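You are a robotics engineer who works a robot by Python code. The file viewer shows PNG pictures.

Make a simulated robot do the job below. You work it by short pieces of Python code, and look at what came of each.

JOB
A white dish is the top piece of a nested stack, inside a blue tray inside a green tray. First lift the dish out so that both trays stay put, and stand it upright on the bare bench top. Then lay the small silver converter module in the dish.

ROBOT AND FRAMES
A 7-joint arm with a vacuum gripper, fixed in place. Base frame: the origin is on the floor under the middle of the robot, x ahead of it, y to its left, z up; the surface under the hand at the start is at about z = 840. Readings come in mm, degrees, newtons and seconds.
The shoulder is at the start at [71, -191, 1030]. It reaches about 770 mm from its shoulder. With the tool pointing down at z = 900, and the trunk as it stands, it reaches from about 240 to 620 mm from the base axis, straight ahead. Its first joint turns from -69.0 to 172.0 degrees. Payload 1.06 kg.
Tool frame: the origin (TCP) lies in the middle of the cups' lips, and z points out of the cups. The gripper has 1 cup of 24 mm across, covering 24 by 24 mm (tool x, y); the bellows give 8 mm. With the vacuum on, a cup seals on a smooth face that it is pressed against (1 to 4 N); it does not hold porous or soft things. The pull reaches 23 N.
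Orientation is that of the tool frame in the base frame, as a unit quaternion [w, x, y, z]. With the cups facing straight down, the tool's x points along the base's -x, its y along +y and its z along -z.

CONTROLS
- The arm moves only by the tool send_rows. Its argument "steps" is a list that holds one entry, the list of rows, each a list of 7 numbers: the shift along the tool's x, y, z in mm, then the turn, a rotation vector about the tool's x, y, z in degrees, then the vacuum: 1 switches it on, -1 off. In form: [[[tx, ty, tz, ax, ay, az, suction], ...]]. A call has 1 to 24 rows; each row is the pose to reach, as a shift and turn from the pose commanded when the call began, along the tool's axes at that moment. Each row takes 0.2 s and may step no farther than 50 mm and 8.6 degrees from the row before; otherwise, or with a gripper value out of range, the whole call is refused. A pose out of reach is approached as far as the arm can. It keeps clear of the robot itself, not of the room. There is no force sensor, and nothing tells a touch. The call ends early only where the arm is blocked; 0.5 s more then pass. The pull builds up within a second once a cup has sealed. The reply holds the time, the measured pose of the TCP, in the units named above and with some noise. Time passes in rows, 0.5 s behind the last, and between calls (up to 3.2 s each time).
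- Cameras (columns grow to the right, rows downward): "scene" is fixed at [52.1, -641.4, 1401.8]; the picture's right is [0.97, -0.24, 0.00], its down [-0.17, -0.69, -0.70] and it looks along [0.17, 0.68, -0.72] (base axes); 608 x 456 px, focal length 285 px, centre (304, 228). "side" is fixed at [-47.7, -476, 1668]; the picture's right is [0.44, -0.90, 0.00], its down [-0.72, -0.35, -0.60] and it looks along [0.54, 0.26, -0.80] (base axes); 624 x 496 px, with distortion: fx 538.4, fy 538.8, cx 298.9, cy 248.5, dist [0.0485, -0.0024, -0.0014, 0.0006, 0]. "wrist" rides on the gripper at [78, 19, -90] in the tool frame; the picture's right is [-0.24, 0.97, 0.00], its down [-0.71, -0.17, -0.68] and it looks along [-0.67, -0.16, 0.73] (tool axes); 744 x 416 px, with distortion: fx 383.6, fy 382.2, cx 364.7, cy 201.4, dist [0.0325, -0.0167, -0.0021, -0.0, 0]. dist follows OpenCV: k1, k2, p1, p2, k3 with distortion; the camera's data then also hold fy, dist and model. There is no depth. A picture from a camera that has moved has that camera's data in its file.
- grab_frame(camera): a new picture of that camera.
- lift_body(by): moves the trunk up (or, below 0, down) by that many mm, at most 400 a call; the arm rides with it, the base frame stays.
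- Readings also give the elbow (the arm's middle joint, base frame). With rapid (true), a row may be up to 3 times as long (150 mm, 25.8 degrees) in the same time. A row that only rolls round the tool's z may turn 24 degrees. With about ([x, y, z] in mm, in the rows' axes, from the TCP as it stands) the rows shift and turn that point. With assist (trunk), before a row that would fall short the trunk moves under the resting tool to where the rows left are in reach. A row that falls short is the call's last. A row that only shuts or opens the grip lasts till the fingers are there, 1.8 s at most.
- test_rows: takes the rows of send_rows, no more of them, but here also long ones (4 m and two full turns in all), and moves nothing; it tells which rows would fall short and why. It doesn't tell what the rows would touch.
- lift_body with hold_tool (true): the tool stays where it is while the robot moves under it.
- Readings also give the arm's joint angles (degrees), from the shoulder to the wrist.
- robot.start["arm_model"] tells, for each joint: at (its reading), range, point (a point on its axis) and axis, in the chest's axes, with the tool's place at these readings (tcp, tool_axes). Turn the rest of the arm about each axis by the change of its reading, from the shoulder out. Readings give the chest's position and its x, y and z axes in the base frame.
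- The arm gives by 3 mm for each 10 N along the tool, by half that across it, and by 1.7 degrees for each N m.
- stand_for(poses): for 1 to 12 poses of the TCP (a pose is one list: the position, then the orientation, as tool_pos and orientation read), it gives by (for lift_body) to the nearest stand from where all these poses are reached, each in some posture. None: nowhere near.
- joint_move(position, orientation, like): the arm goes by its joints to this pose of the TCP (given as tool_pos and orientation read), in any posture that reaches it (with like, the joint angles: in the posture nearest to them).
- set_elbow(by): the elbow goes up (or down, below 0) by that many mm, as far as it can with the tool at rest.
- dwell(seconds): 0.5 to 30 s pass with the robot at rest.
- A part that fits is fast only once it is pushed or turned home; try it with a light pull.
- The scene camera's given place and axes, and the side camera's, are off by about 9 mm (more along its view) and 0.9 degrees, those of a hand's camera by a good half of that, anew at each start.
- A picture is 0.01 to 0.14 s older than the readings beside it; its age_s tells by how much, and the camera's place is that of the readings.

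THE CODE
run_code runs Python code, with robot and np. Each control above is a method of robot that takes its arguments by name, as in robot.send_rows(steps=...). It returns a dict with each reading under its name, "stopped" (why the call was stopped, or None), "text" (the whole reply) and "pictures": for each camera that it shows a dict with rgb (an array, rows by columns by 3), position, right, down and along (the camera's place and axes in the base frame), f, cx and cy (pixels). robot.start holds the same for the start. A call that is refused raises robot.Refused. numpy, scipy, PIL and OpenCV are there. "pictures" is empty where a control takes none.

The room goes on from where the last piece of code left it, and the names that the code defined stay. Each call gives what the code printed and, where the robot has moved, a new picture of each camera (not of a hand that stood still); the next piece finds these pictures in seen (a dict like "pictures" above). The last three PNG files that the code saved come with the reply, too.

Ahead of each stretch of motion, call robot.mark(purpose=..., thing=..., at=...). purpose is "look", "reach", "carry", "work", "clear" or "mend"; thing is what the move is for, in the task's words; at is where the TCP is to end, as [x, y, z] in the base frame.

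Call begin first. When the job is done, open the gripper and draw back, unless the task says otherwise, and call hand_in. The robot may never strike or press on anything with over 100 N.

Request:
begin()

```text
The code runs in /workdir/runs/start0.
clock: 0.0
tool_pos: [385.2, -104.3, 1133.9]
orientation: [0.001, 0.0, 1.0, 0.002]
joint angles: [156.2, 33.3, -84.9, 84.8, -60.9, 115.2, -120.5]
elbow: [291.1, -335.6, 1183.8]
trunk travel left (down, up): [-325.0, 167.0]
chest position: [54.3, 0.4, 1040.5]
chest axes: [[0.8535, 0.0, -0.5212], [0.0, 1.0, 0.0], [0.5212, 0.0, 0.8535]]
at 0 s; pictures: scene, wrist, side
```

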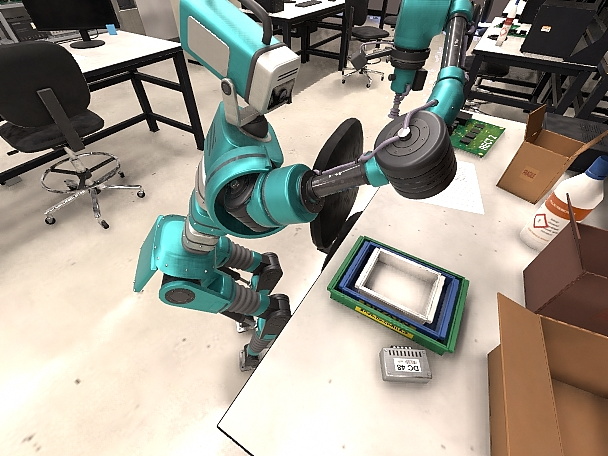

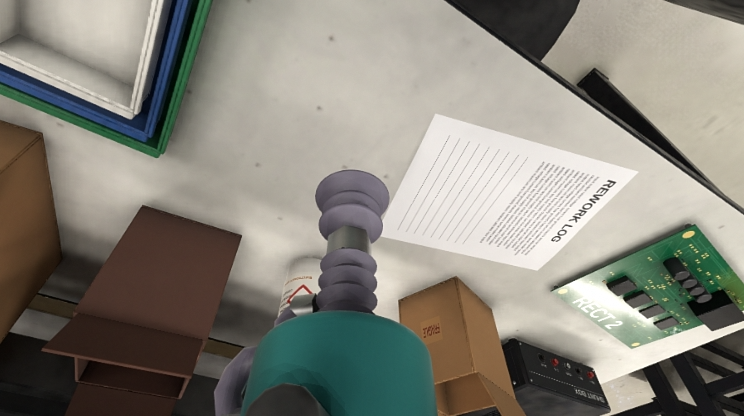

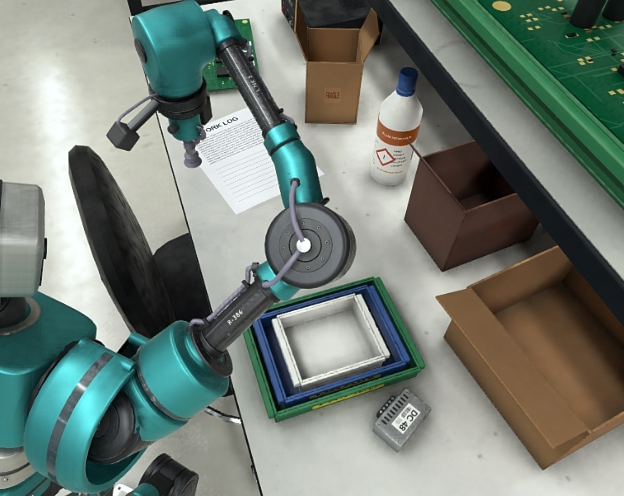

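```python
import cv2, json
from PIL import Image
s=robot.start
print(s.keys())
for k,v in s.items():
    if k!='pictures': print(k, v)
for c,p in s['pictures'].items():
    print(c,{k:(v if k!='rgb' else v.shape) for k,v in p.items()})
def crop(p,box,sc,name):
    im=Image.fromarray(np.asarray(p['rgb']).astype(np.uint8)).crop(box)
    im=im.resize((im.width*sc,im.height*sc),Image.BICUBIC); im.save(name)
crop(s['pictures']['scene'],(310,220,490,400),6,'a.png')
crop(s['pictures']['side'],(230,260,450,470),5,'b.png')
```

```text
dict_keys(['stopped', 'text', 'clock', 'tool_pos', 'orientation', 'joint angles', 'elbow', 'trunk travel left (down, up)', 'chest position', 'chest axes', 'pictures', 'arm_model'])
stopped None
text clock: 0.0
tool_pos: [385.2, -104.3, 1133.9]
orientation: [0.001, 0.0, 1.0, 0.002]
joint angles: [156.2, 33.3, -84.9, 84.8, -60.9, 115.2, -120.5]
elbow: [291.1, -335.6, 1183.8]
trunk travel left (down, up): [-325.0, 167.0]
chest position: [54.3, 0.4, 1040.5]
chest axes: [[0.8535, 0.0, -0.5212], [0.0, 1.0, 0.0], [0.5212, 0.0, 0.8535]]
clock 0.0
tool_pos [385.2, -104.3, 1133.9]
orientation [0.001, 0.0, 1.0, 0.002]
joint angles [156.2, 33.3, -84.9, 84.8, -60.9, 115.2, -120.5]
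elbow [291.1, -335.6, 1183.8]
trunk travel left (down, up) [-325.0, 167.0]
chest position [54.3, 0.4, 1040.5]
chest axes [[0.8535, 0.0, -0.5212], [0.0, 1.0, 0.0], [0.5212, 0.0, 0.8535]]
arm_model {'at': [156.22, 33.31, -84.89, 84.8, -60.87, 115.16, -120.45], 'range': [[-66.0, 170.0], [-23.0, 147.0], [-147.0, 147.0], [2.0, 144.0], [-164.0, 164.0], [-115.0, 115.0], [-172.0, 172.0]], 'point': [[20.0, -124.4, 0.0], [20.0, -191.4, 0.0], [50.5, -241.1, 69.2], [125.6, -333.1, 246.1], [150.0, -281.6, 320.3], [138.3, -103.9, 407.9], [167.0, -103.8, 361.0]], 'axis': [[0.0, -1.0, 0.0], [0.9151, 0.0, -0.4033], [0.337, -0.5491, 0.7648], [-0.9312, -0.0744, 0.3569], [0.169, 0.7793, 0.6035], [-0.7355, 0.5073, -0.4491], [0.522, 0.0017, -0.853]], 'slides': [False, False, False, False, False, False, False], 'tcp': [233.8, -103.6, 251.8], 'tool_axes': [[-0.853, 0.0006, -0.522], [-0.0004, 1.0, 0.0017], [0.522, 0.0017, -0.853]]}
scene {'position': array([  52.1, -641.4, 1401.8]), 'right': array([ 0.9698, -0.244 ,  0.    ]), 'down': array([-0.1745, -0.6938, -0.6987]), 'along': array([ 0.1704,  0.6775, -0.7155]), 'f': 284.7, 'cx': 304.0, 'cy': 228.0, 'age_s': 0.092, 'rgb': (456, 608, 3)}
wrist {'position': array([ 307.5,  -84.8, 1223.3]), 'right': array([0.2353, 0.9719, 0.0015]), 'down': array([ 0.7066, -0.1722,  0.6863]), 'along': array([ 0.6673, -0.1604, -0.7274]), 'f': 383.6, 'cx': 364.7, 'cy': 201.4, 'fy': 382.2, 'dist': array([ 0.0325, -0.0167, -0.0021, -0.    ,  0.    ]), 'model': 'radial', 'age_s': 0.051, 'rgb': (416, 744, 3)}
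side {'position': array([ -47.7, -476. , 1668. ]), 'right': array([ 0.4421, -0.897 ,  0.    ]), 'down': array([-0.719 , -0.3544, -0.5979]), 'along': array([ 0.5363,  0.2643, -0.8016]), 'f': 538.4, 'cx': 298.9, 'cy': 248.5, 'fy': 538.8, 'dist': array([ 0.0485, -0.0024, -0.0014,  0.0006,  0.    ]), 'model': 'radial', 'age_s': 0.063, 'rgb': (496, 624, 3)}
at 0 s; pictures: a.png, b.png
```

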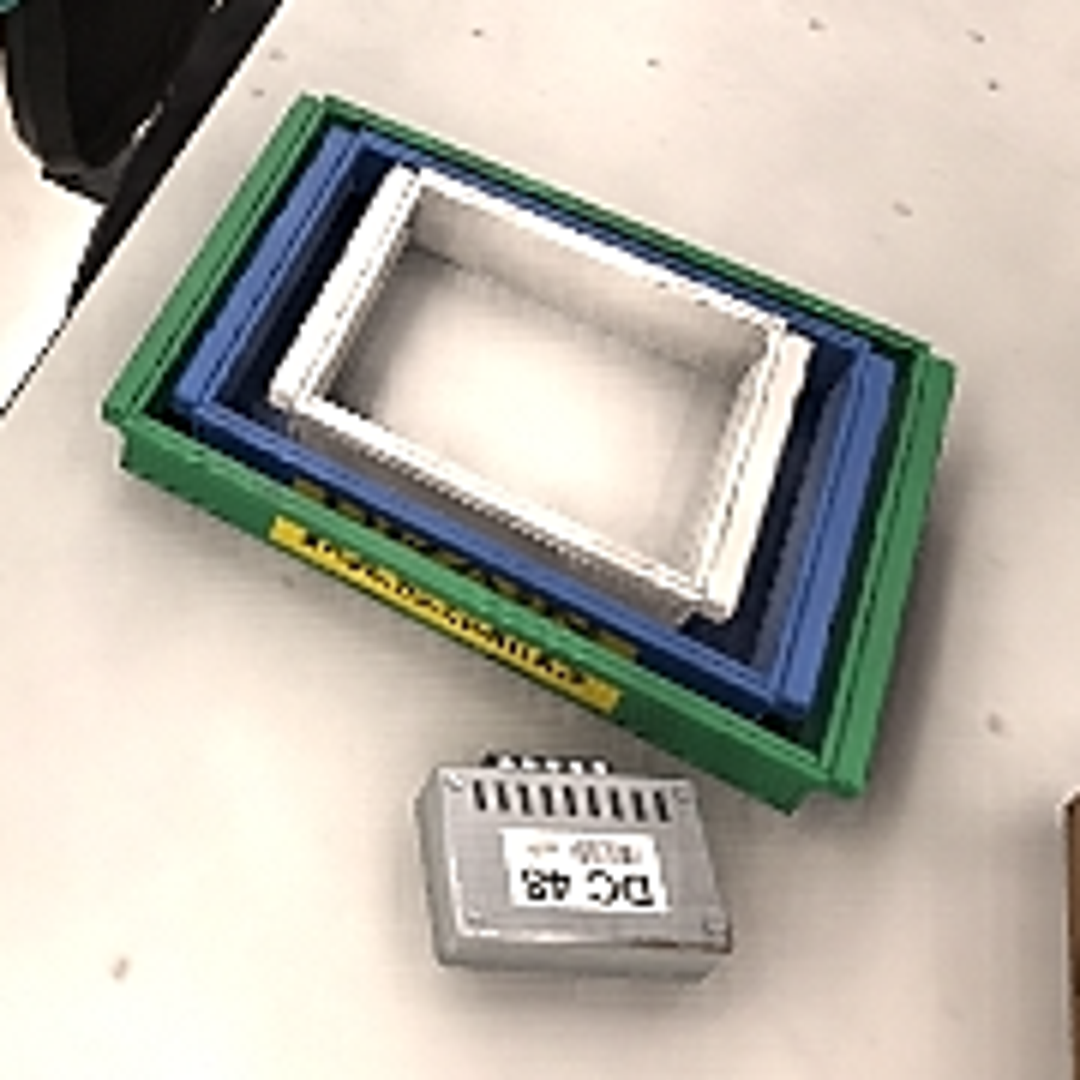

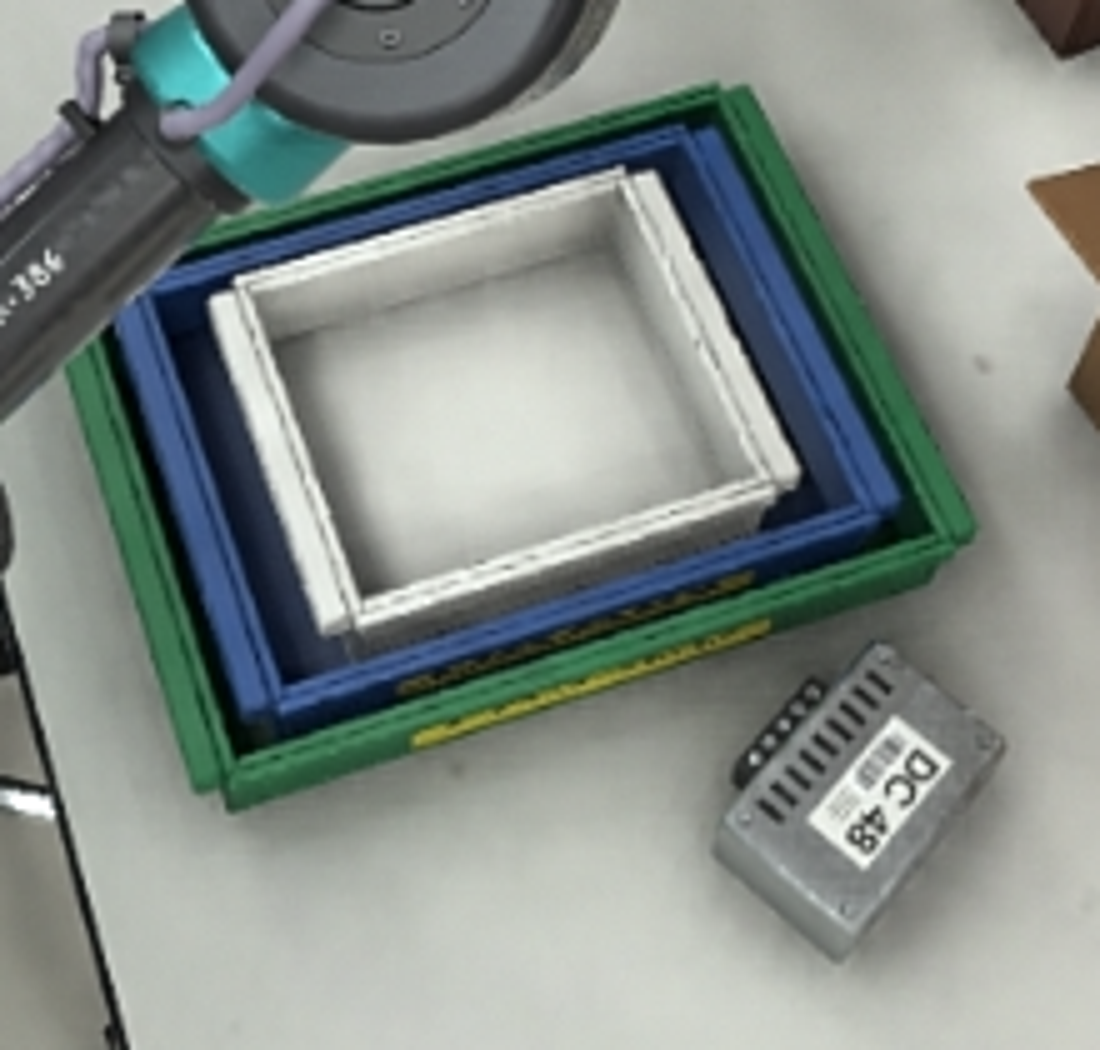

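```python
from scipy.spatial.transform import Rotation as Rot
from scipy.optimize import least_squares
np.set_printoptions(precision=1,suppress=True,linewidth=150)
def Kd(p):
    K=np.array([[p['f'],0,p['cx']],[0,p.get('fy',p['f']),p['cy']],[0,0,1.]])
    return K,np.array(p.get('dist',np.zeros(5)),float)
def Rc(p):
    M=np.array([p['right'],p['down'],p['along']],float)
    U,_,V=np.linalg.svd(M); return U@V
def ray(p,uv):
    K,d=Kd(p); n=cv2.undistortPoints(np.array(uv,float).reshape(1,1,2),K,d).ravel()
    v=Rc(p).T@np.array([n[0],n[1],1]); return np.array(p['position'],float),v/np.linalg.norm(v)
def proj(p,X):
    K,d=Kd(p); X=np.array(X,float).reshape(-1,3); Y=(X-p['position'])@Rc(p).T
    return cv2.projectPoints(Y,np.zeros(3),np.zeros(3),K,d)[0].reshape(-1,2)
def onz(p,uv,z):
    o,v=ray(p,uv); return o+v*(z-o[2])/v[2]
def tri(obs):
    A=np.zeros((3,3));b=np.zeros(3);rs=[ray(p,uv) for p,uv in obs]
    for o,v in rs:
        M=np.eye(3)-np.outer(v,v);A+=M;b+=M@o
    X=np.linalg.solve(A,b)
    return X,np.array([np.linalg.norm(np.cross(X-o,v)) for o,v in rs])
P0=s['pictures']
def avg(c,n=8):
    ps=[robot.grab_frame(camera=c)['pictures'][c] for i in range(n)]
    p=dict(ps[-1]); p['rgb']=np.mean([q['rgb'] for q in ps],0).round().astype(np.uint8); return p
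A0={c:avg(c,6) for c in ['scene','side','wrist']}
sc=lambda x,y:(310+(x+.5)/6-.5,220+(y+.5)/6-.5)
sd=lambda x,y:(230+(x+.5)/5-.5,260+(y+.5)/5-.5)
pairs={'dish in FL':(sc(420,180),sd(243,287)),'dish in FR':(sc(778,328),sd(620,177)),'dish in NR':(sc(700,590),sd(765,485)),'dish in NL':(sc(305,402),sd(358,615)),
'green FR':(sc(925,348),sd(718,88)),'green NR':(sc(828,778),sd(950,545)),'green NL':(sc(125,420),sd(222,768)),
'mod s1':(sc(455,785),sd(745,820)),'mod s2':(sc(683,798),sd(886,660)),'mod s3':(sc(712,925),sd(985,741)),'mod s4':(sc(475,917),sd(848,908)),
'spot':(sc(995,722),sd(983,364)),'spot2':(sc(290,580),sd(457,768)),'greenbot NR':(sc(790,812),sd(930,585)),'greenbot NL':(sc(122,468),sd(230,812))}
for k,(a,b) in pairs.items():
    print(k,*tri([(P0['scene'],a),(P0['side'],b)]))
crop(A0['scene'],(0,0,608,456),2,'a.png')
crop(A0['side'],(0,0,624,496),2,'b.png')
crop(A0['wrist'],(0,0,744,416),2,'c.png')
```

```text
dish in FL [ 350.  -239.8  851.1] [0.6 0.6]
dish in FR [ 457.  -338.2  842. ] [1.8 1.8]
dish in NR [ 371.5 -427.2  835.1] [2.3 2.3]
dish in NL [ 263.4 -326.8  846. ] [0. 0.]
green FR [ 517.5 -354.   829. ] [2.2 2.2]
green NR [ 391.2 -489.9  810.2] [2.4 2.4]
green NL [ 201.6 -308.4  831.7] [2.9 2.9]
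mod s1 [ 270.2 -460.7  808.9] [0.5 0.5]
mod s2 [ 342.3 -483.5  808.2] [0.8 0.8]
mod s3 [ 331.9 -521.3  804.9] [0.6 0.6]
mod s4 [ 260.8 -499.5  802.2] [0.9 0.9]
spot [ 480.5 -478.7  779.1] [2.5 2.5]
spot2 [ 248.9 -369.8  794.2] [1.2 1.2]
greenbot NR [ 390.4 -488.8  777.3] [2.1 2.1]
greenbot NL [ 200.8 -310.8  799.7] [1.9 1.9]
at 0 s; pictures: a.png, b.png, c.png
```

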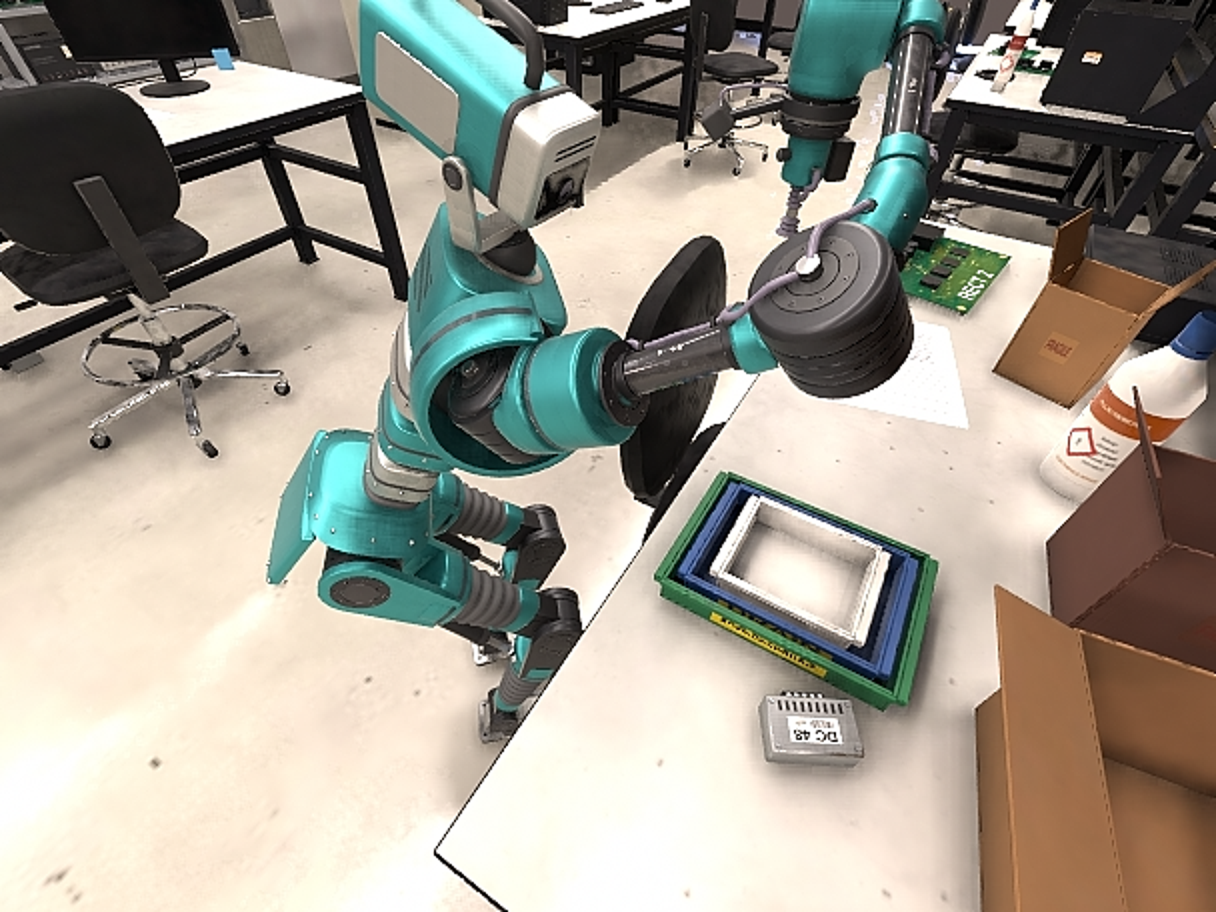

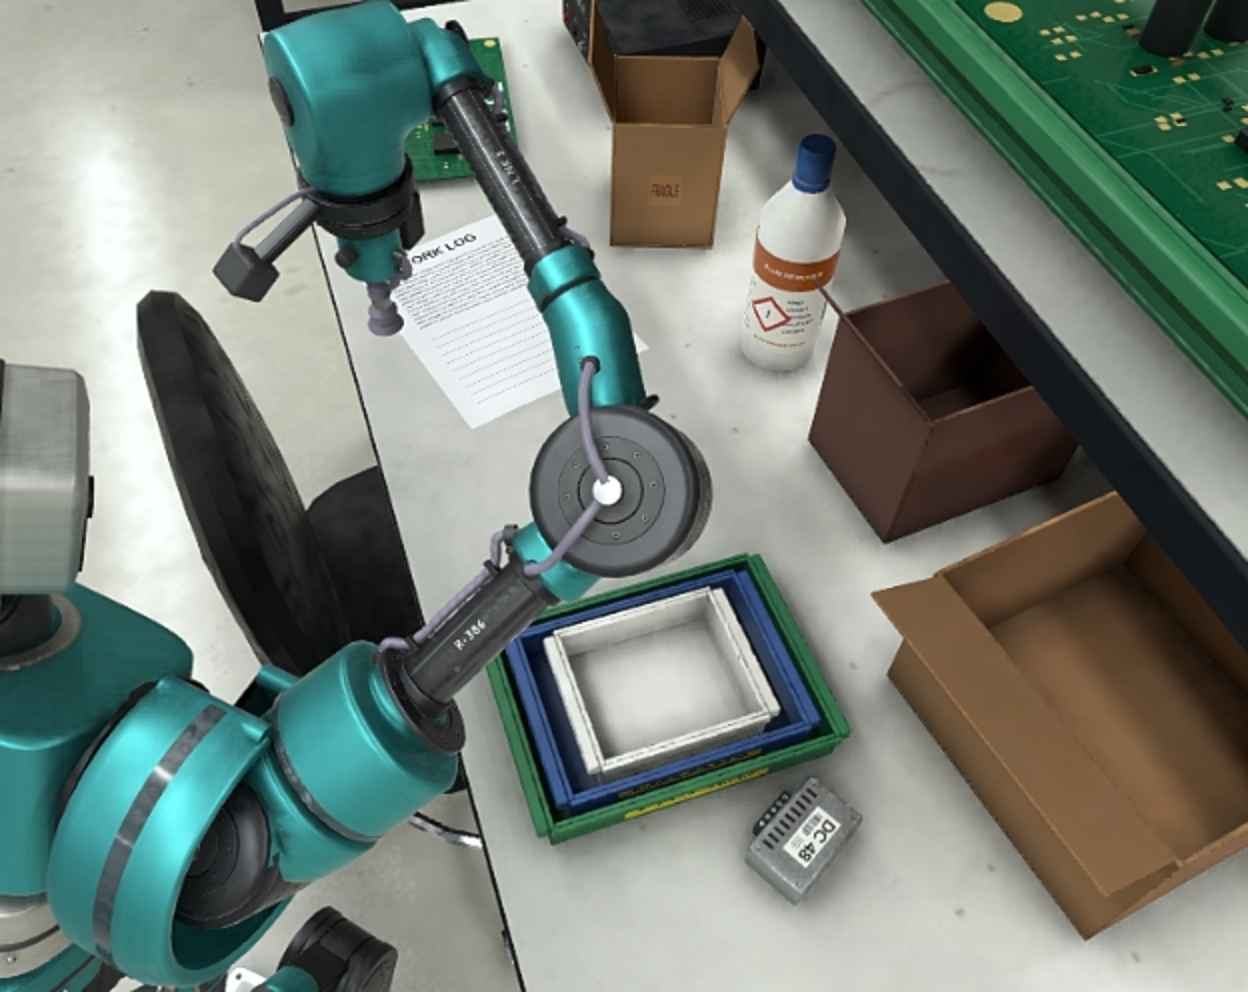

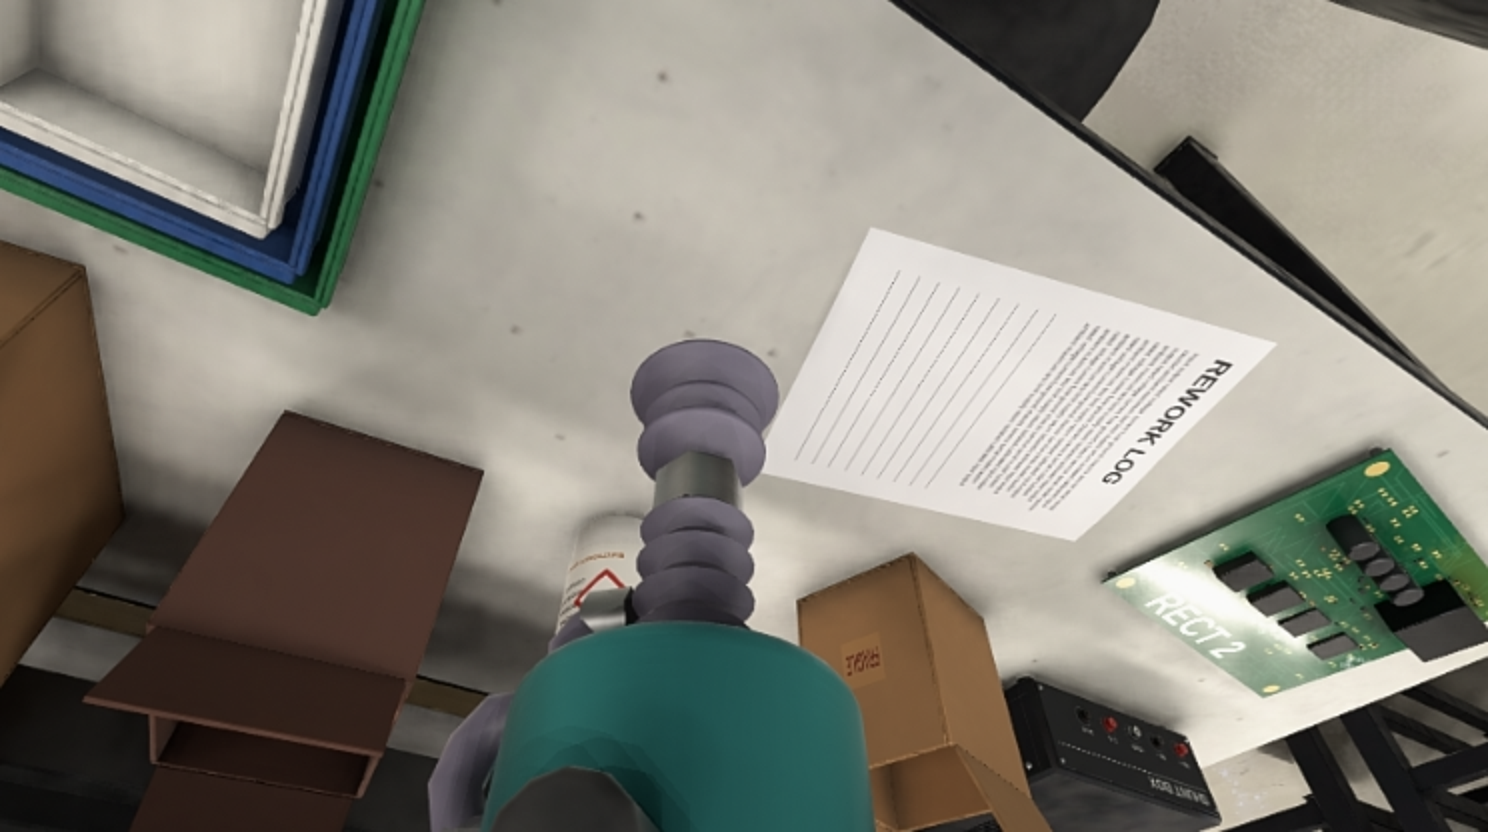

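```python
from PIL import ImageDraw
def zoom(p,box,sc,name,marks=None,gain=None,step=10):
    a=np.asarray(p['rgb']).astype(float)
    if gain is not None: a=np.clip((a-gain[0])*255/(gain[1]-gain[0]),0,255)
    im=Image.fromarray(a.astype(np.uint8)).crop(box)
    im=im.resize((im.width*sc,im.height*sc),Image.BICUBIC)
    d=ImageDraw.Draw(im)
    for x in range((box[0]//step+1)*step,box[2],step):
        X=(x-box[0]+.5)*sc-.5; d.line([X,0,X,6],fill=(255,0,0)); 
        if x%(2*step)==0: d.text((X+2,6),str(x),fill=(255,0,0))
    for y in range((box[1]//step+1)*step,box[3],step):
        Y=(y-box[1]+.5)*sc-.5; d.line([0,Y,6,Y],fill=(255,0,0)); 
        if y%(2*step)==0: d.text((8,Y-4),str(y),fill=(255,0,0))
    if marks is not None:
        for m in marks:
            X=(m[0]-box[0]+.5)*sc-.5;Y=(m[1]-box[1]+.5)*sc-.5
            d.line([X-6,Y,X+6,Y],fill=(255,0,255));d.line([X,Y-6,X,Y+6],fill=(255,0,255))
    im.save(name)
T0=np.array(s['tool_pos'])
zoom(A0['scene'],(370,90,570,290),6,'a.png',proj(A0['scene'],T0))
zoom(A0['side'],(170,60,470,290),4,'b.png',proj(A0['side'],T0))
zoom(A0['wrist'],(0,0,470,310),3,'c.png',proj(A0['wrist'],T0))
for c in A0: print(c,proj(A0[c],T0))
```

```text
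scene [[393.3 114.7]]
side [[197.8 160.3]]
wrist [[362.1 191.6]]
at 0 s; pictures: a.png, b.png, c.png
```

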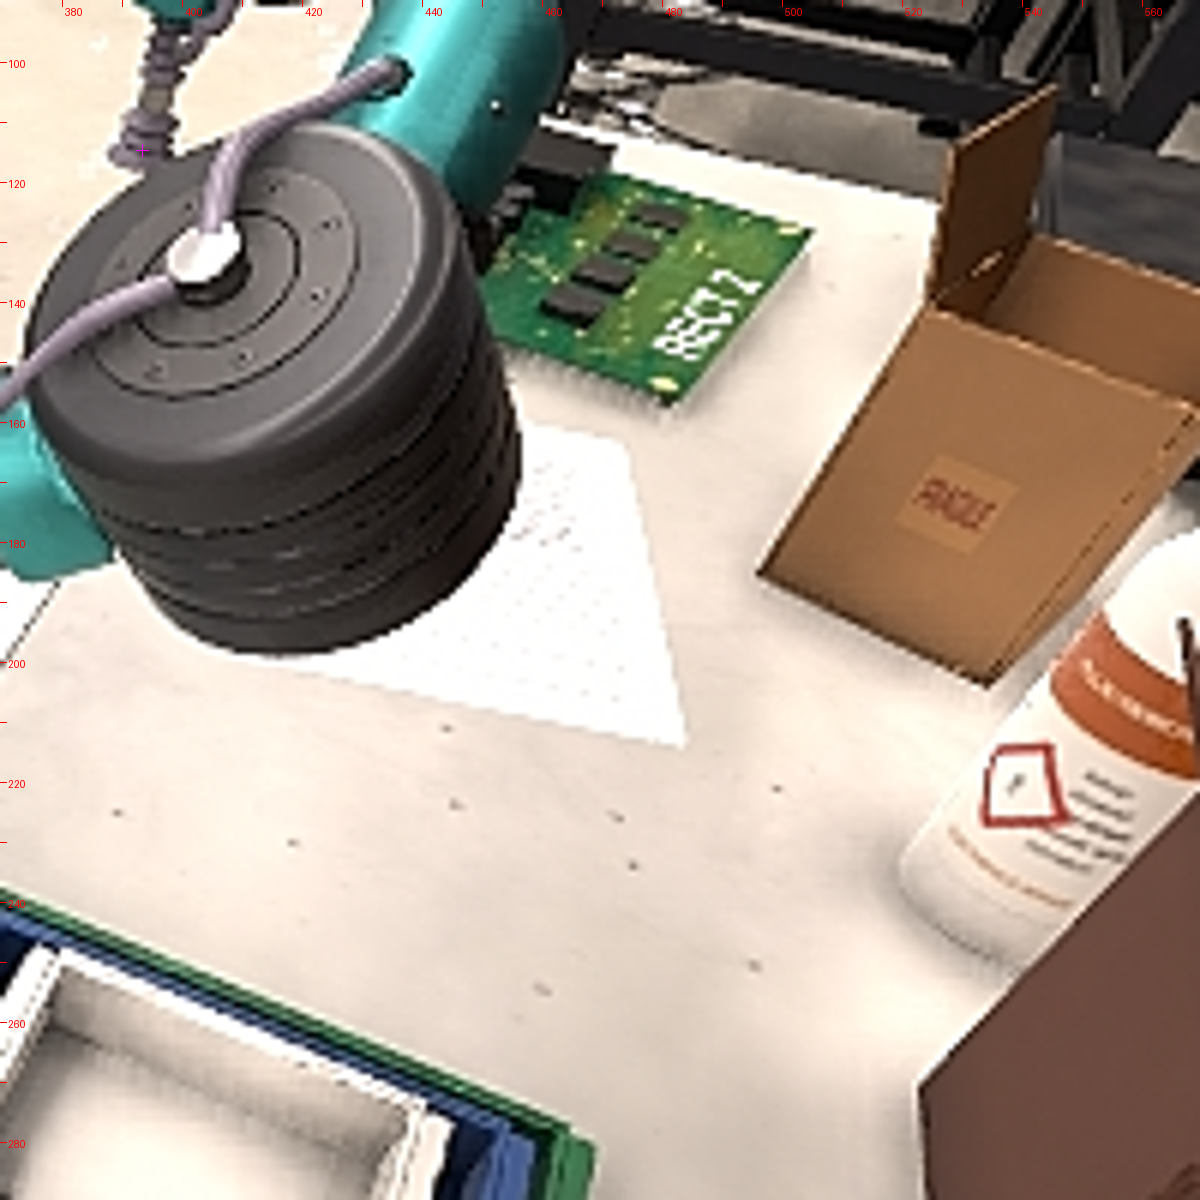

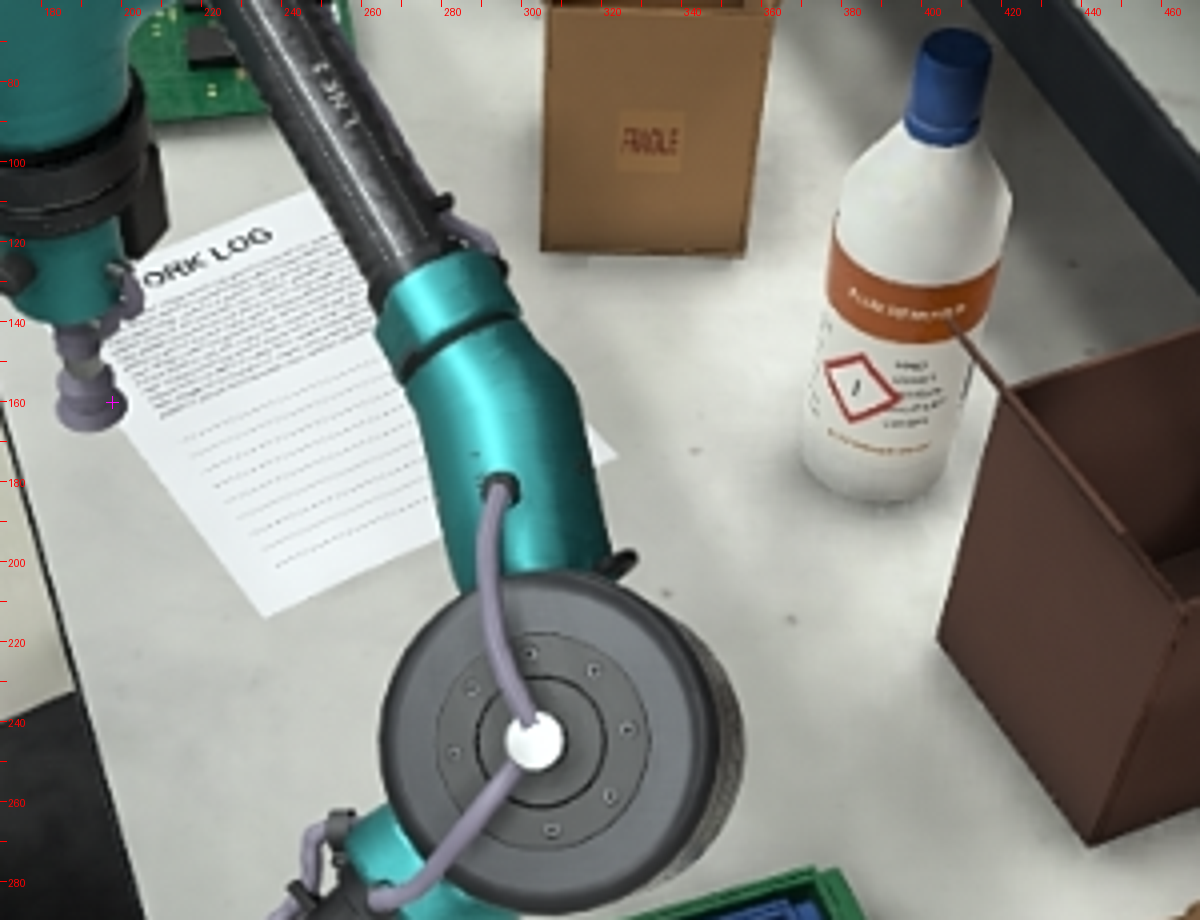

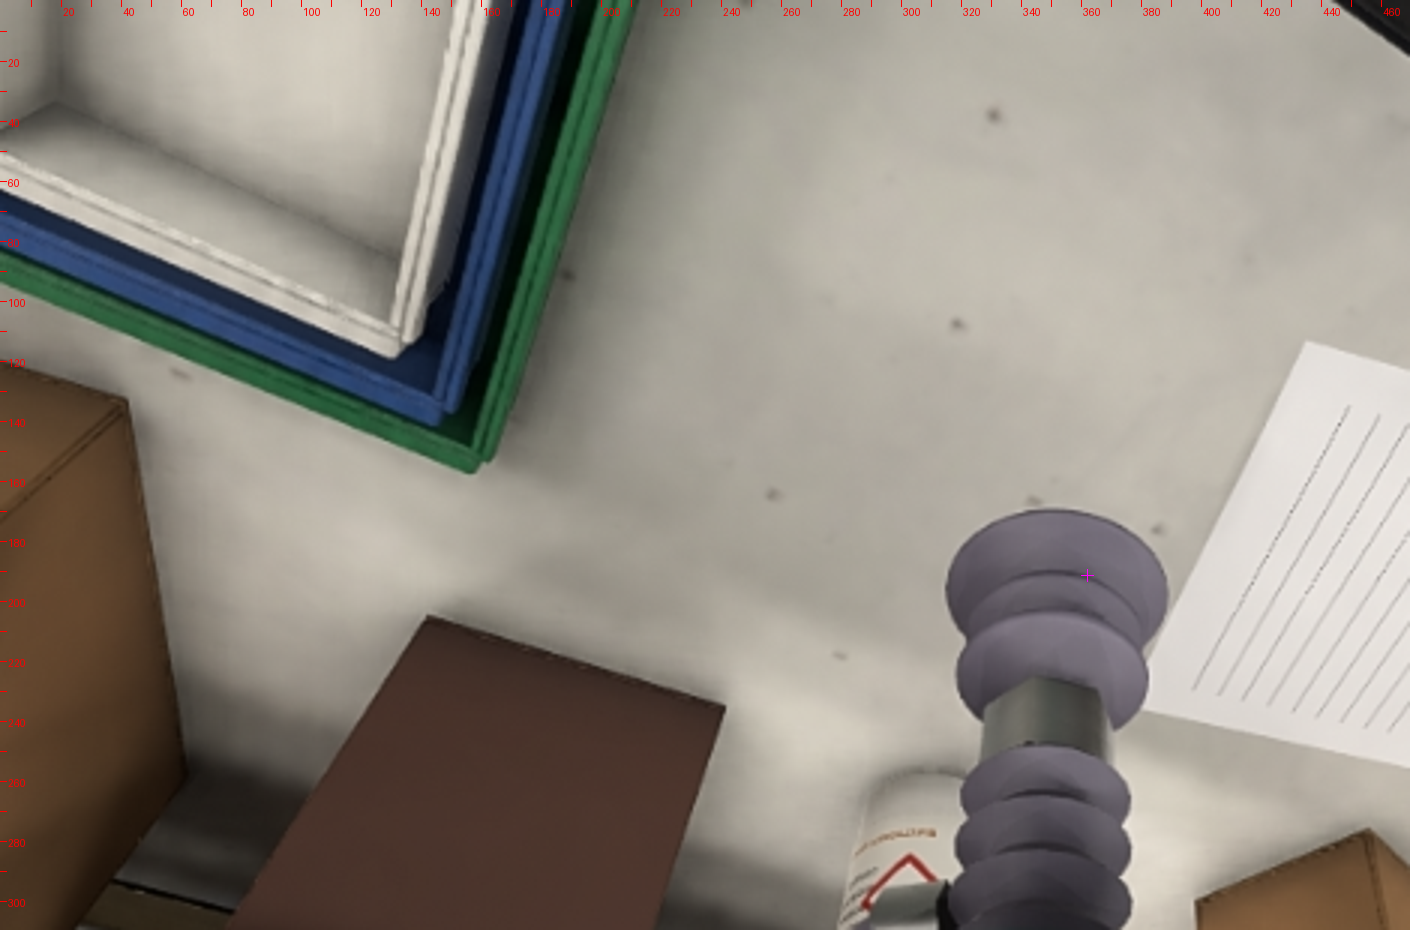

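```python
def Z(box0,sc): return lambda x,y:(box0[0]+(x+.5)/sc-.5,box0[1]+(y+.5)/sc-.5)
zs=Z((370,90),6); zd=Z((170,60),4); zw=Z((0,0),3); z2=Z((0,0),2)
for n,q in zip('ABCDEFGHI',[(117,812),(292,843),(457,804),(447,728),(618,817),(633,865),(777,789),(755,965),(543,990)]): print('scene',n,onz(A0['scene'],zs(*q),825))
for q in [(667,594),(792,619),(696,451)]: print('side',q,onz(A0['side'],zd(*q),825))
for q in [(993,115),(957,324),(772,494),(1034,500),(1158,529),(840,655),(568,274),(180,373)]: print('wrist',q,onz(A0['wrist'],zw(*q),825))
print(onz(A0['scene'],zs(918,1085),825),onz(A0['side'],zd(937,638),825),onz(A0['wrist'],zw(726,707),825))
print(onz(A0['scene'],sc(995,722),825),onz(A0['side'],sd(983,364),825))
```

```text
scene A [ 428.7 -142.6  825. ]
scene B [ 499.  -181.5  825. ]
scene C [ 589.1 -177.4  825. ]
scene D [ 615.7 -128.3  825. ]
scene E [ 658.3 -203.8  825. ]
scene F [ 644.8 -232.7  825. ]
scene G [ 745.1 -206.   825. ]
scene H [ 657.5 -297.9  825. ]
scene I [ 558.8 -287.5  825. ]
side (667, 594) [ 643.9 -221.5  825. ]
side (792, 619) [ 656.6 -285.7  825. ]
side (696, 451) [ 744.8 -194.   825. ]
wrist (993, 115) [ 443.2 -152.5  825. ]
wrist (957, 324) [ 515.1 -189.2  825. ]
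wrist (772, 494) [ 575.  -293.4  825. ]
wrist (1034, 500) [ 604.9 -183.7  825. ]
wrist (1158, 529) [ 633.8 -134.2  825. ]
wrist (840, 655) [ 676.2 -303.4  825. ]
wrist (568, 274) [ 462.1 -322.9  825. ]
wrist (180, 373) [ 465.5 -493.8  825. ]
[ 677.8 -369.1  825. ] [ 677.2 -356.4  825. ] [ 698.5 -375.3  825. ]
[ 451.6 -491.2  825. ] [ 450.7 -477.9  825. ]
at 0 s; pictures: none, as the robot has not moved
```

```python
def q2R(q): return Rot.from_quat([q[1],q[2],q[3],q[0]]).as_matrix()
views={'scene':('scene',A0['scene']),'side':('side',A0['side']),'w0':('wrist',A0['wrist'])}
# points: name -> (kind, obs) kind: 'b' on bench, 'f' free, or fixed xyz
pts={
'A':('b',{'scene':zs(117,812),'w0':zw(993,115)}),
'B':('b',{'scene':zs(292,843),'w0':zw(957,324)}),
'C':('b',{'scene':zs(457,804),'w0':zw(1034,500)}),
'D':('b',{'scene':zs(447,728),'w0':zw(1158,529)}),
'F':('b',{'scene':zs(633,865),'side':zd(667,594)}),
'G':('b',{'scene':zs(777,789),'side':zd(696,451)}),
'H':('b',{'scene':zs(755,965),'side':zd(792,619),'w0':zw(840,655)}),
'I':('b',{'scene':zs(543,990),'w0':zw(772,494)}),
'J':('b',{'scene':sc(995,722),'side':sd(983,364),'w0':zw(180,373)}),
'K':('b',{'scene':sc(290,580),'side':sd(457,768)}),
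'PC0':('b',{'side':zd(265,618),'w0':zw(1306,341)}),
'PC1':('b',{'scene':zs(685,747),'side':zd(619,456)}),
'PC2':('b',{'scene':zs(625,441),'w0':z2(1075,541)}),
'FB1':('f',{'scene':zs(757,574),'side':zd(541,252),'w0':zw(1368,829)}),
'FB2':('f',{'scene':zs(990,688),'side':zd(745,258),'w0':zw(1196,900)}),
'M1':('f',{'scene':zs(918,1085),'side':zd(937,638),'w0':zw(726,707)}),
'M2':('f',{'side':zd(1090,846),'w0':zw(428,615)}),
'pad1':('f',{'scene':zs(664,383),'w0':z2(1125,582)}),
'pad2':('f',{'scene':zs(790,229),'w0':z2(1271,689),'side':z2(490,45)}),
'frag':('f',{'scene':zs(955,505),'side':zd(650,141),'w0':z2(863,660)}),
'dFL':('f',{'scene':sc(420,180),'side':sd(243,287)}),
'dFR':('f',{'scene':sc(778,328),'side':sd(620,177),'w0':zw(397,335)}),
'dNR':('f',{'scene':sc(700,590),'side':sd(765,485)}),
'dNL':('f',{'scene':sc(305,402),'side':sd(358,615)}),
'gFR':('f',{'scene':sc(925,348),'side':sd(718,88),'w0':zw(482,455)}),
'gNR':('f',{'scene':sc(828,778),'side':sd(950,545)}),
'gNL':('f',{'scene':sc(125,420),'side':sd(222,768)}),
'm1':('f',{'scene':sc(455,785),'side':sd(745,820)}),'m2':('f',{'scene':sc(683,798),'side':sd(886,660)}),
'm3':('f',{'scene':sc(712,925),'side':sd(985,741)}),'m4':('f',{'scene':sc(475,917),'side':sd(848,908)}),
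'T0':(T0,{'scene':zs(141,153),'side':zd(91,405),'w0':zw(1057,590)}),
}
def corr(p,e):
    R=Rc(p); R2=Rot.from_rotvec(np.radians(e[3:])).as_matrix()@R
    q=dict(p); q['position']=np.array(p['position'])+R.T@e[:3]; q['right'],q['down'],q['along']=R2; return q
cams=['scene','side','wrist']
def BA(pts,verbose=True,extra=None):
    names=[k for k in pts if isinstance(pts[k][0],str)]
    x0=[np.zeros(18),[830.]]
    for k in names:
        kind,o=pts[k]
        if kind=='b':
            v=list(o)[0]; x0.append(onz(views[v][1],o[v],830))
        else: x0.append(tri([(views[v][1],uv) for v,uv in o.items()])[0])
    x0=np.concatenate(x0)
    def unpack(x):
        E={c:x[6*i:6*i+6] for i,c in enumerate(cams)}
        X={k:x[19+3*i:22+3*i] for i,k in enumerate(names)}
        for k in pts:
            if k not in X: X[k]=np.array(pts[k][0],float)
        return E,x[18],X
    def res(x,det=False):
        E,zb,X=unpack(x); V={v:corr(p,E[c]) for v,(c,p) in views.items()}
        r=[];D={}
        for c in cams:
            f=0.6 if c=='wrist' else 1
            r+=list(E[c]/(f*np.array([6,6,9,.6,.6,.6])))
        r.append((zb-840)/15)
        for k,(kind,o) in pts.items():
            for v,uv in o.items():
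                d=proj(V[v],X[k])[0]-uv; D[k,v]=d; r+=list(d/(0.5 if v[0]!='w' else 0.8))
            if isinstance(kind,str) and kind=='b': r.append((X[k][2]-zb)/0.4)
        if extra: r+=list(extra(X,zb))
        return D if det else np.array(r)
    o=least_squares(res,x0,loss='soft_l1',x_scale='jac')
    E,zb,X=unpack(o.x); cov=np.linalg.inv(o.jac.T@o.jac); sdv=np.sqrt(np.diag(cov))
    if verbose:
        with np.printoptions(precision=2):
            for c in cams: print(c,E[c])
        print('zb',zb,sdv[18],'cost',o.cost)
        D=res(o.x,True)
        for k in pts: print(k,X[k],sdv[19+3*names.index(k):22+3*names.index(k)] if k in names else '',{v:round(float(np.linalg.norm(D[k,v])),1) for v in pts[k][1]})
    return E,zb,X
def ex(X,zb):
    return [(X[a][2]-X[b][2])/0.7 for a,b in [('dFL','dFR'),('dFR','dNR'),('dNR','dNL'),('m1','m2'),('m2','m3'),('m3','m4'),('gFR','gNR'),('gNR','gNL')]]
E,zb,X=BA(pts,extra=ex)
```

```text
scene [-0.66 -1.67 13.1  -0.19 -0.63  0.55]
side [ 5.65  3.75 -1.   -0.38 -0.24  0.3 ]
wrist [ 4.72  0.47 -9.27 -0.84  0.54  0.31]
zb 837.9867802133339 3.703886863146327 cost 16.785793648425734
A [ 428.9 -147.9  838. ] [2.3 1.6 3.7] {'scene': 0.4, 'w0': 0.3}
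B [ 498.7 -183.9  838. ] [2.8 1.8 3.7] {'scene': 0.2, 'w0': 0.3}
C [ 586.3 -178.8  838. ] [3.5 2.1 3.7] {'scene': 0.2, 'w0': 0.3}
D [ 613.5 -130.4  838. ] [3.6 2.2 3.7] {'scene': 0.0, 'w0': 0.0}
F [ 642.4 -232.2  838. ] [4.3 2.5 3.7] {'scene': 0.0, 'side': 0.0}
G [ 742.8 -204.7  838. ] [5.3 2.9 3.7] {'scene': 0.1, 'side': 0.1}
H [ 655.2 -295.6  838. ] [4.5 2.8 3.7] {'scene': 0.1, 'side': 0.1, 'w0': 0.3}
I [ 557.2 -286.2  838. ] [3.5 2.5 3.7] {'scene': 0.1, 'w0': 0.1}
J [ 451.2 -485.7  837.9] [3.8 4.1 3.7] {'scene': 0.1, 'side': 0.2, 'w0': 0.4}
K [ 241.9 -383.1  838. ] [2.8 3.4 3.7] {'scene': 0.4, 'side': 0.2}
PC0 [536.7 -57.1 838. ] [2.7 2.1 3.7] {'side': 0.1, 'w0': 0.2}
PC1 [ 720.4 -169.   838. ] [5.  2.8 3.7] {'scene': 0.3, 'side': 0.2}
PC2 [866.3  71.2 838. ] [6.4 4.5 3.7] {'scene': 0.2, 'w0': 0.2}
FB1 [850.3 -59.6 839.2] [6.7 3.7 5. ] {'scene': 0.1, 'side': 0.1, 'w0': 0.0}
FB2 [ 902.4 -166.6  836.6] [7.3 3.6 5.1] {'scene': 0.2, 'side': 0.2, 'w0': 0.1}
M1 [ 676.  -365.3  837.9] [4.9 3.3 4.3] {'scene': 0.3, 'side': 0.2, 'w0': 0.2}
M2 [ 587.2 -472.2  838. ] [4.7 4.1 4.4] {'side': 0.2, 'w0': 0.5}
pad1 [919.4 110.8 847.8] [8.8 5.8 5.6] {'scene': 0.1, 'w0': 0.1}
pad2 [1138.3  264.7  850.3] [13.3  9.2  6.8] {'scene': 0.3, 'w0': 0.5, 'side': 0.4}
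frag [ 876.7 -112.7  916.3] [6.6 3.4 4.2] {'scene': 0.2, 'side': 0.2, 'w0': 0.2}
dFL [ 339.5 -257.9  885.8] [2.3 2.3 3.3] {'scene': 0.5, 'side': 0.3}
dFR [ 435.8 -353.3  885.9] [2.9 2.8 3.2] {'scene': 0.3, 'side': 0.3, 'w0': 0.9}
dNR [ 351.3 -438.1  885.8] [3.1 3.6 3.3] {'scene': 0.6, 'side': 0.4}
dNL [ 254.9 -342.3  885.8] [2.6 3.  3.4] {'scene': 0.5, 'side': 0.3}
gFR [ 494.  -367.   871.4] [3.3 2.9 3.5] {'scene': 0.2, 'side': 0.3, 'w0': 0.2}
gNR [ 365.4 -496.9  871.4] [3.4 4.2 3.5] {'scene': 0.4, 'side': 0.3}
gNL [ 198.2 -324.7  871.3] [2.8 3.1 3.6] {'scene': 0.8, 'side': 0.4}
m1 [ 255.5 -470.5  868.6] [3.3 4.1 4.8] {'scene': 0.2, 'side': 0.2}
m2 [ 321.2 -491.1  868.6] [3.5 4.2 4.8] {'scene': 0.1, 'side': 0.1}
m3 [ 310.2 -525.8  868.7] [3.6 4.5 4.8] {'scene': 0.4, 'side': 0.4}
m4 [ 244.8 -506.4  868.6] [3.4 4.4 4.8] {'scene': 0.2, 'side': 0.2}
T0 [ 385.2 -104.3 1133.9]  {'scene': 0.3, 'side': 0.3, 'w0': 0.1}
at 0 s; pictures: none, as the robot has not moved
```

```python
V={v:corr(p,E[c]) for v,(c,p) in views.items()}
def ortho(p,z,xr=(-50,800),yr=(-800,50),sc=1.2):
    xs=np.arange(xr[1],xr[0],-1/sc); ys=np.arange(yr[1],yr[0],-1/sc)
    XX,YY=np.meshgrid(xs,ys,indexing='ij')
    uv=proj(p,np.stack([XX,YY,np.full_like(XX,z)],-1).reshape(-1,3)).reshape(*XX.shape,2).astype(np.float32)
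    im=Image.fromarray(cv2.remap(np.asarray(p['rgb']).astype(np.uint8),uv[...,0],uv[...,1],cv2.INTER_CUBIC))
    d=ImageDraw.Draw(im); st=100 if sc<2 else 20
    for x in range(int(np.ceil(xr[0]/st))*st,int(xr[1]),st):
        for y in range(int(np.ceil(yr[0]/st))*st,int(yr[1]),st):
            a,b=(yr[1]-y)*sc,(xr[1]-x)*sc
            d.line([a-3,b,a+3,b],fill=(255,0,0));d.line([a,b-3,a,b+3],fill=(255,0,0)); d.text((a+3,b+2),f'{x},{y}',fill=(255,0,0))
    return im
ortho(V['scene'],zb).save('a.png'); ortho(V['side'],zb).save('b.png')
print('floor FL',tri([(V['scene'],sc(405,243)),(V['side'],sd(268,343))]))
print('floor FR',tri([(V['scene'],sc(742,385)),(V['side'],sd(612,240)),(V['w0'],zw(402,262))]))
print('floor NR (wrist, z=847)',onz(V['w0'],zw(55,102),847))
qd=[0,0,1,0]
for P in [[345,-348,960],[345,-348,843],[500,-205,838],[500,-205,930],[283,-498,865],[283,-498,960]]:
    print(P,robot.stand_for(poses=[P+qd])['text'])
```

```text
floor FL (array([ 335.3, -267.8,  859.8]), array([2.1, 2.1]))
floor FR (array([ 425.9, -357.2,  858.8]), array([2.1, 1.7, 2.7]))
floor NR (wrist, z=847) [ 353.7 -438.8  847. ]
[345, -348, 960] by: 0.0
[345, -348, 843] by: 0.0
[500, -205, 838] by: 0.0
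[500, -205, 930] by: 0.0
[283, -498, 865] by: 0.0
[283, -498, 960] by: 0.0
at 0 s; pictures: scene, wrist, side, a.png, b.png
```

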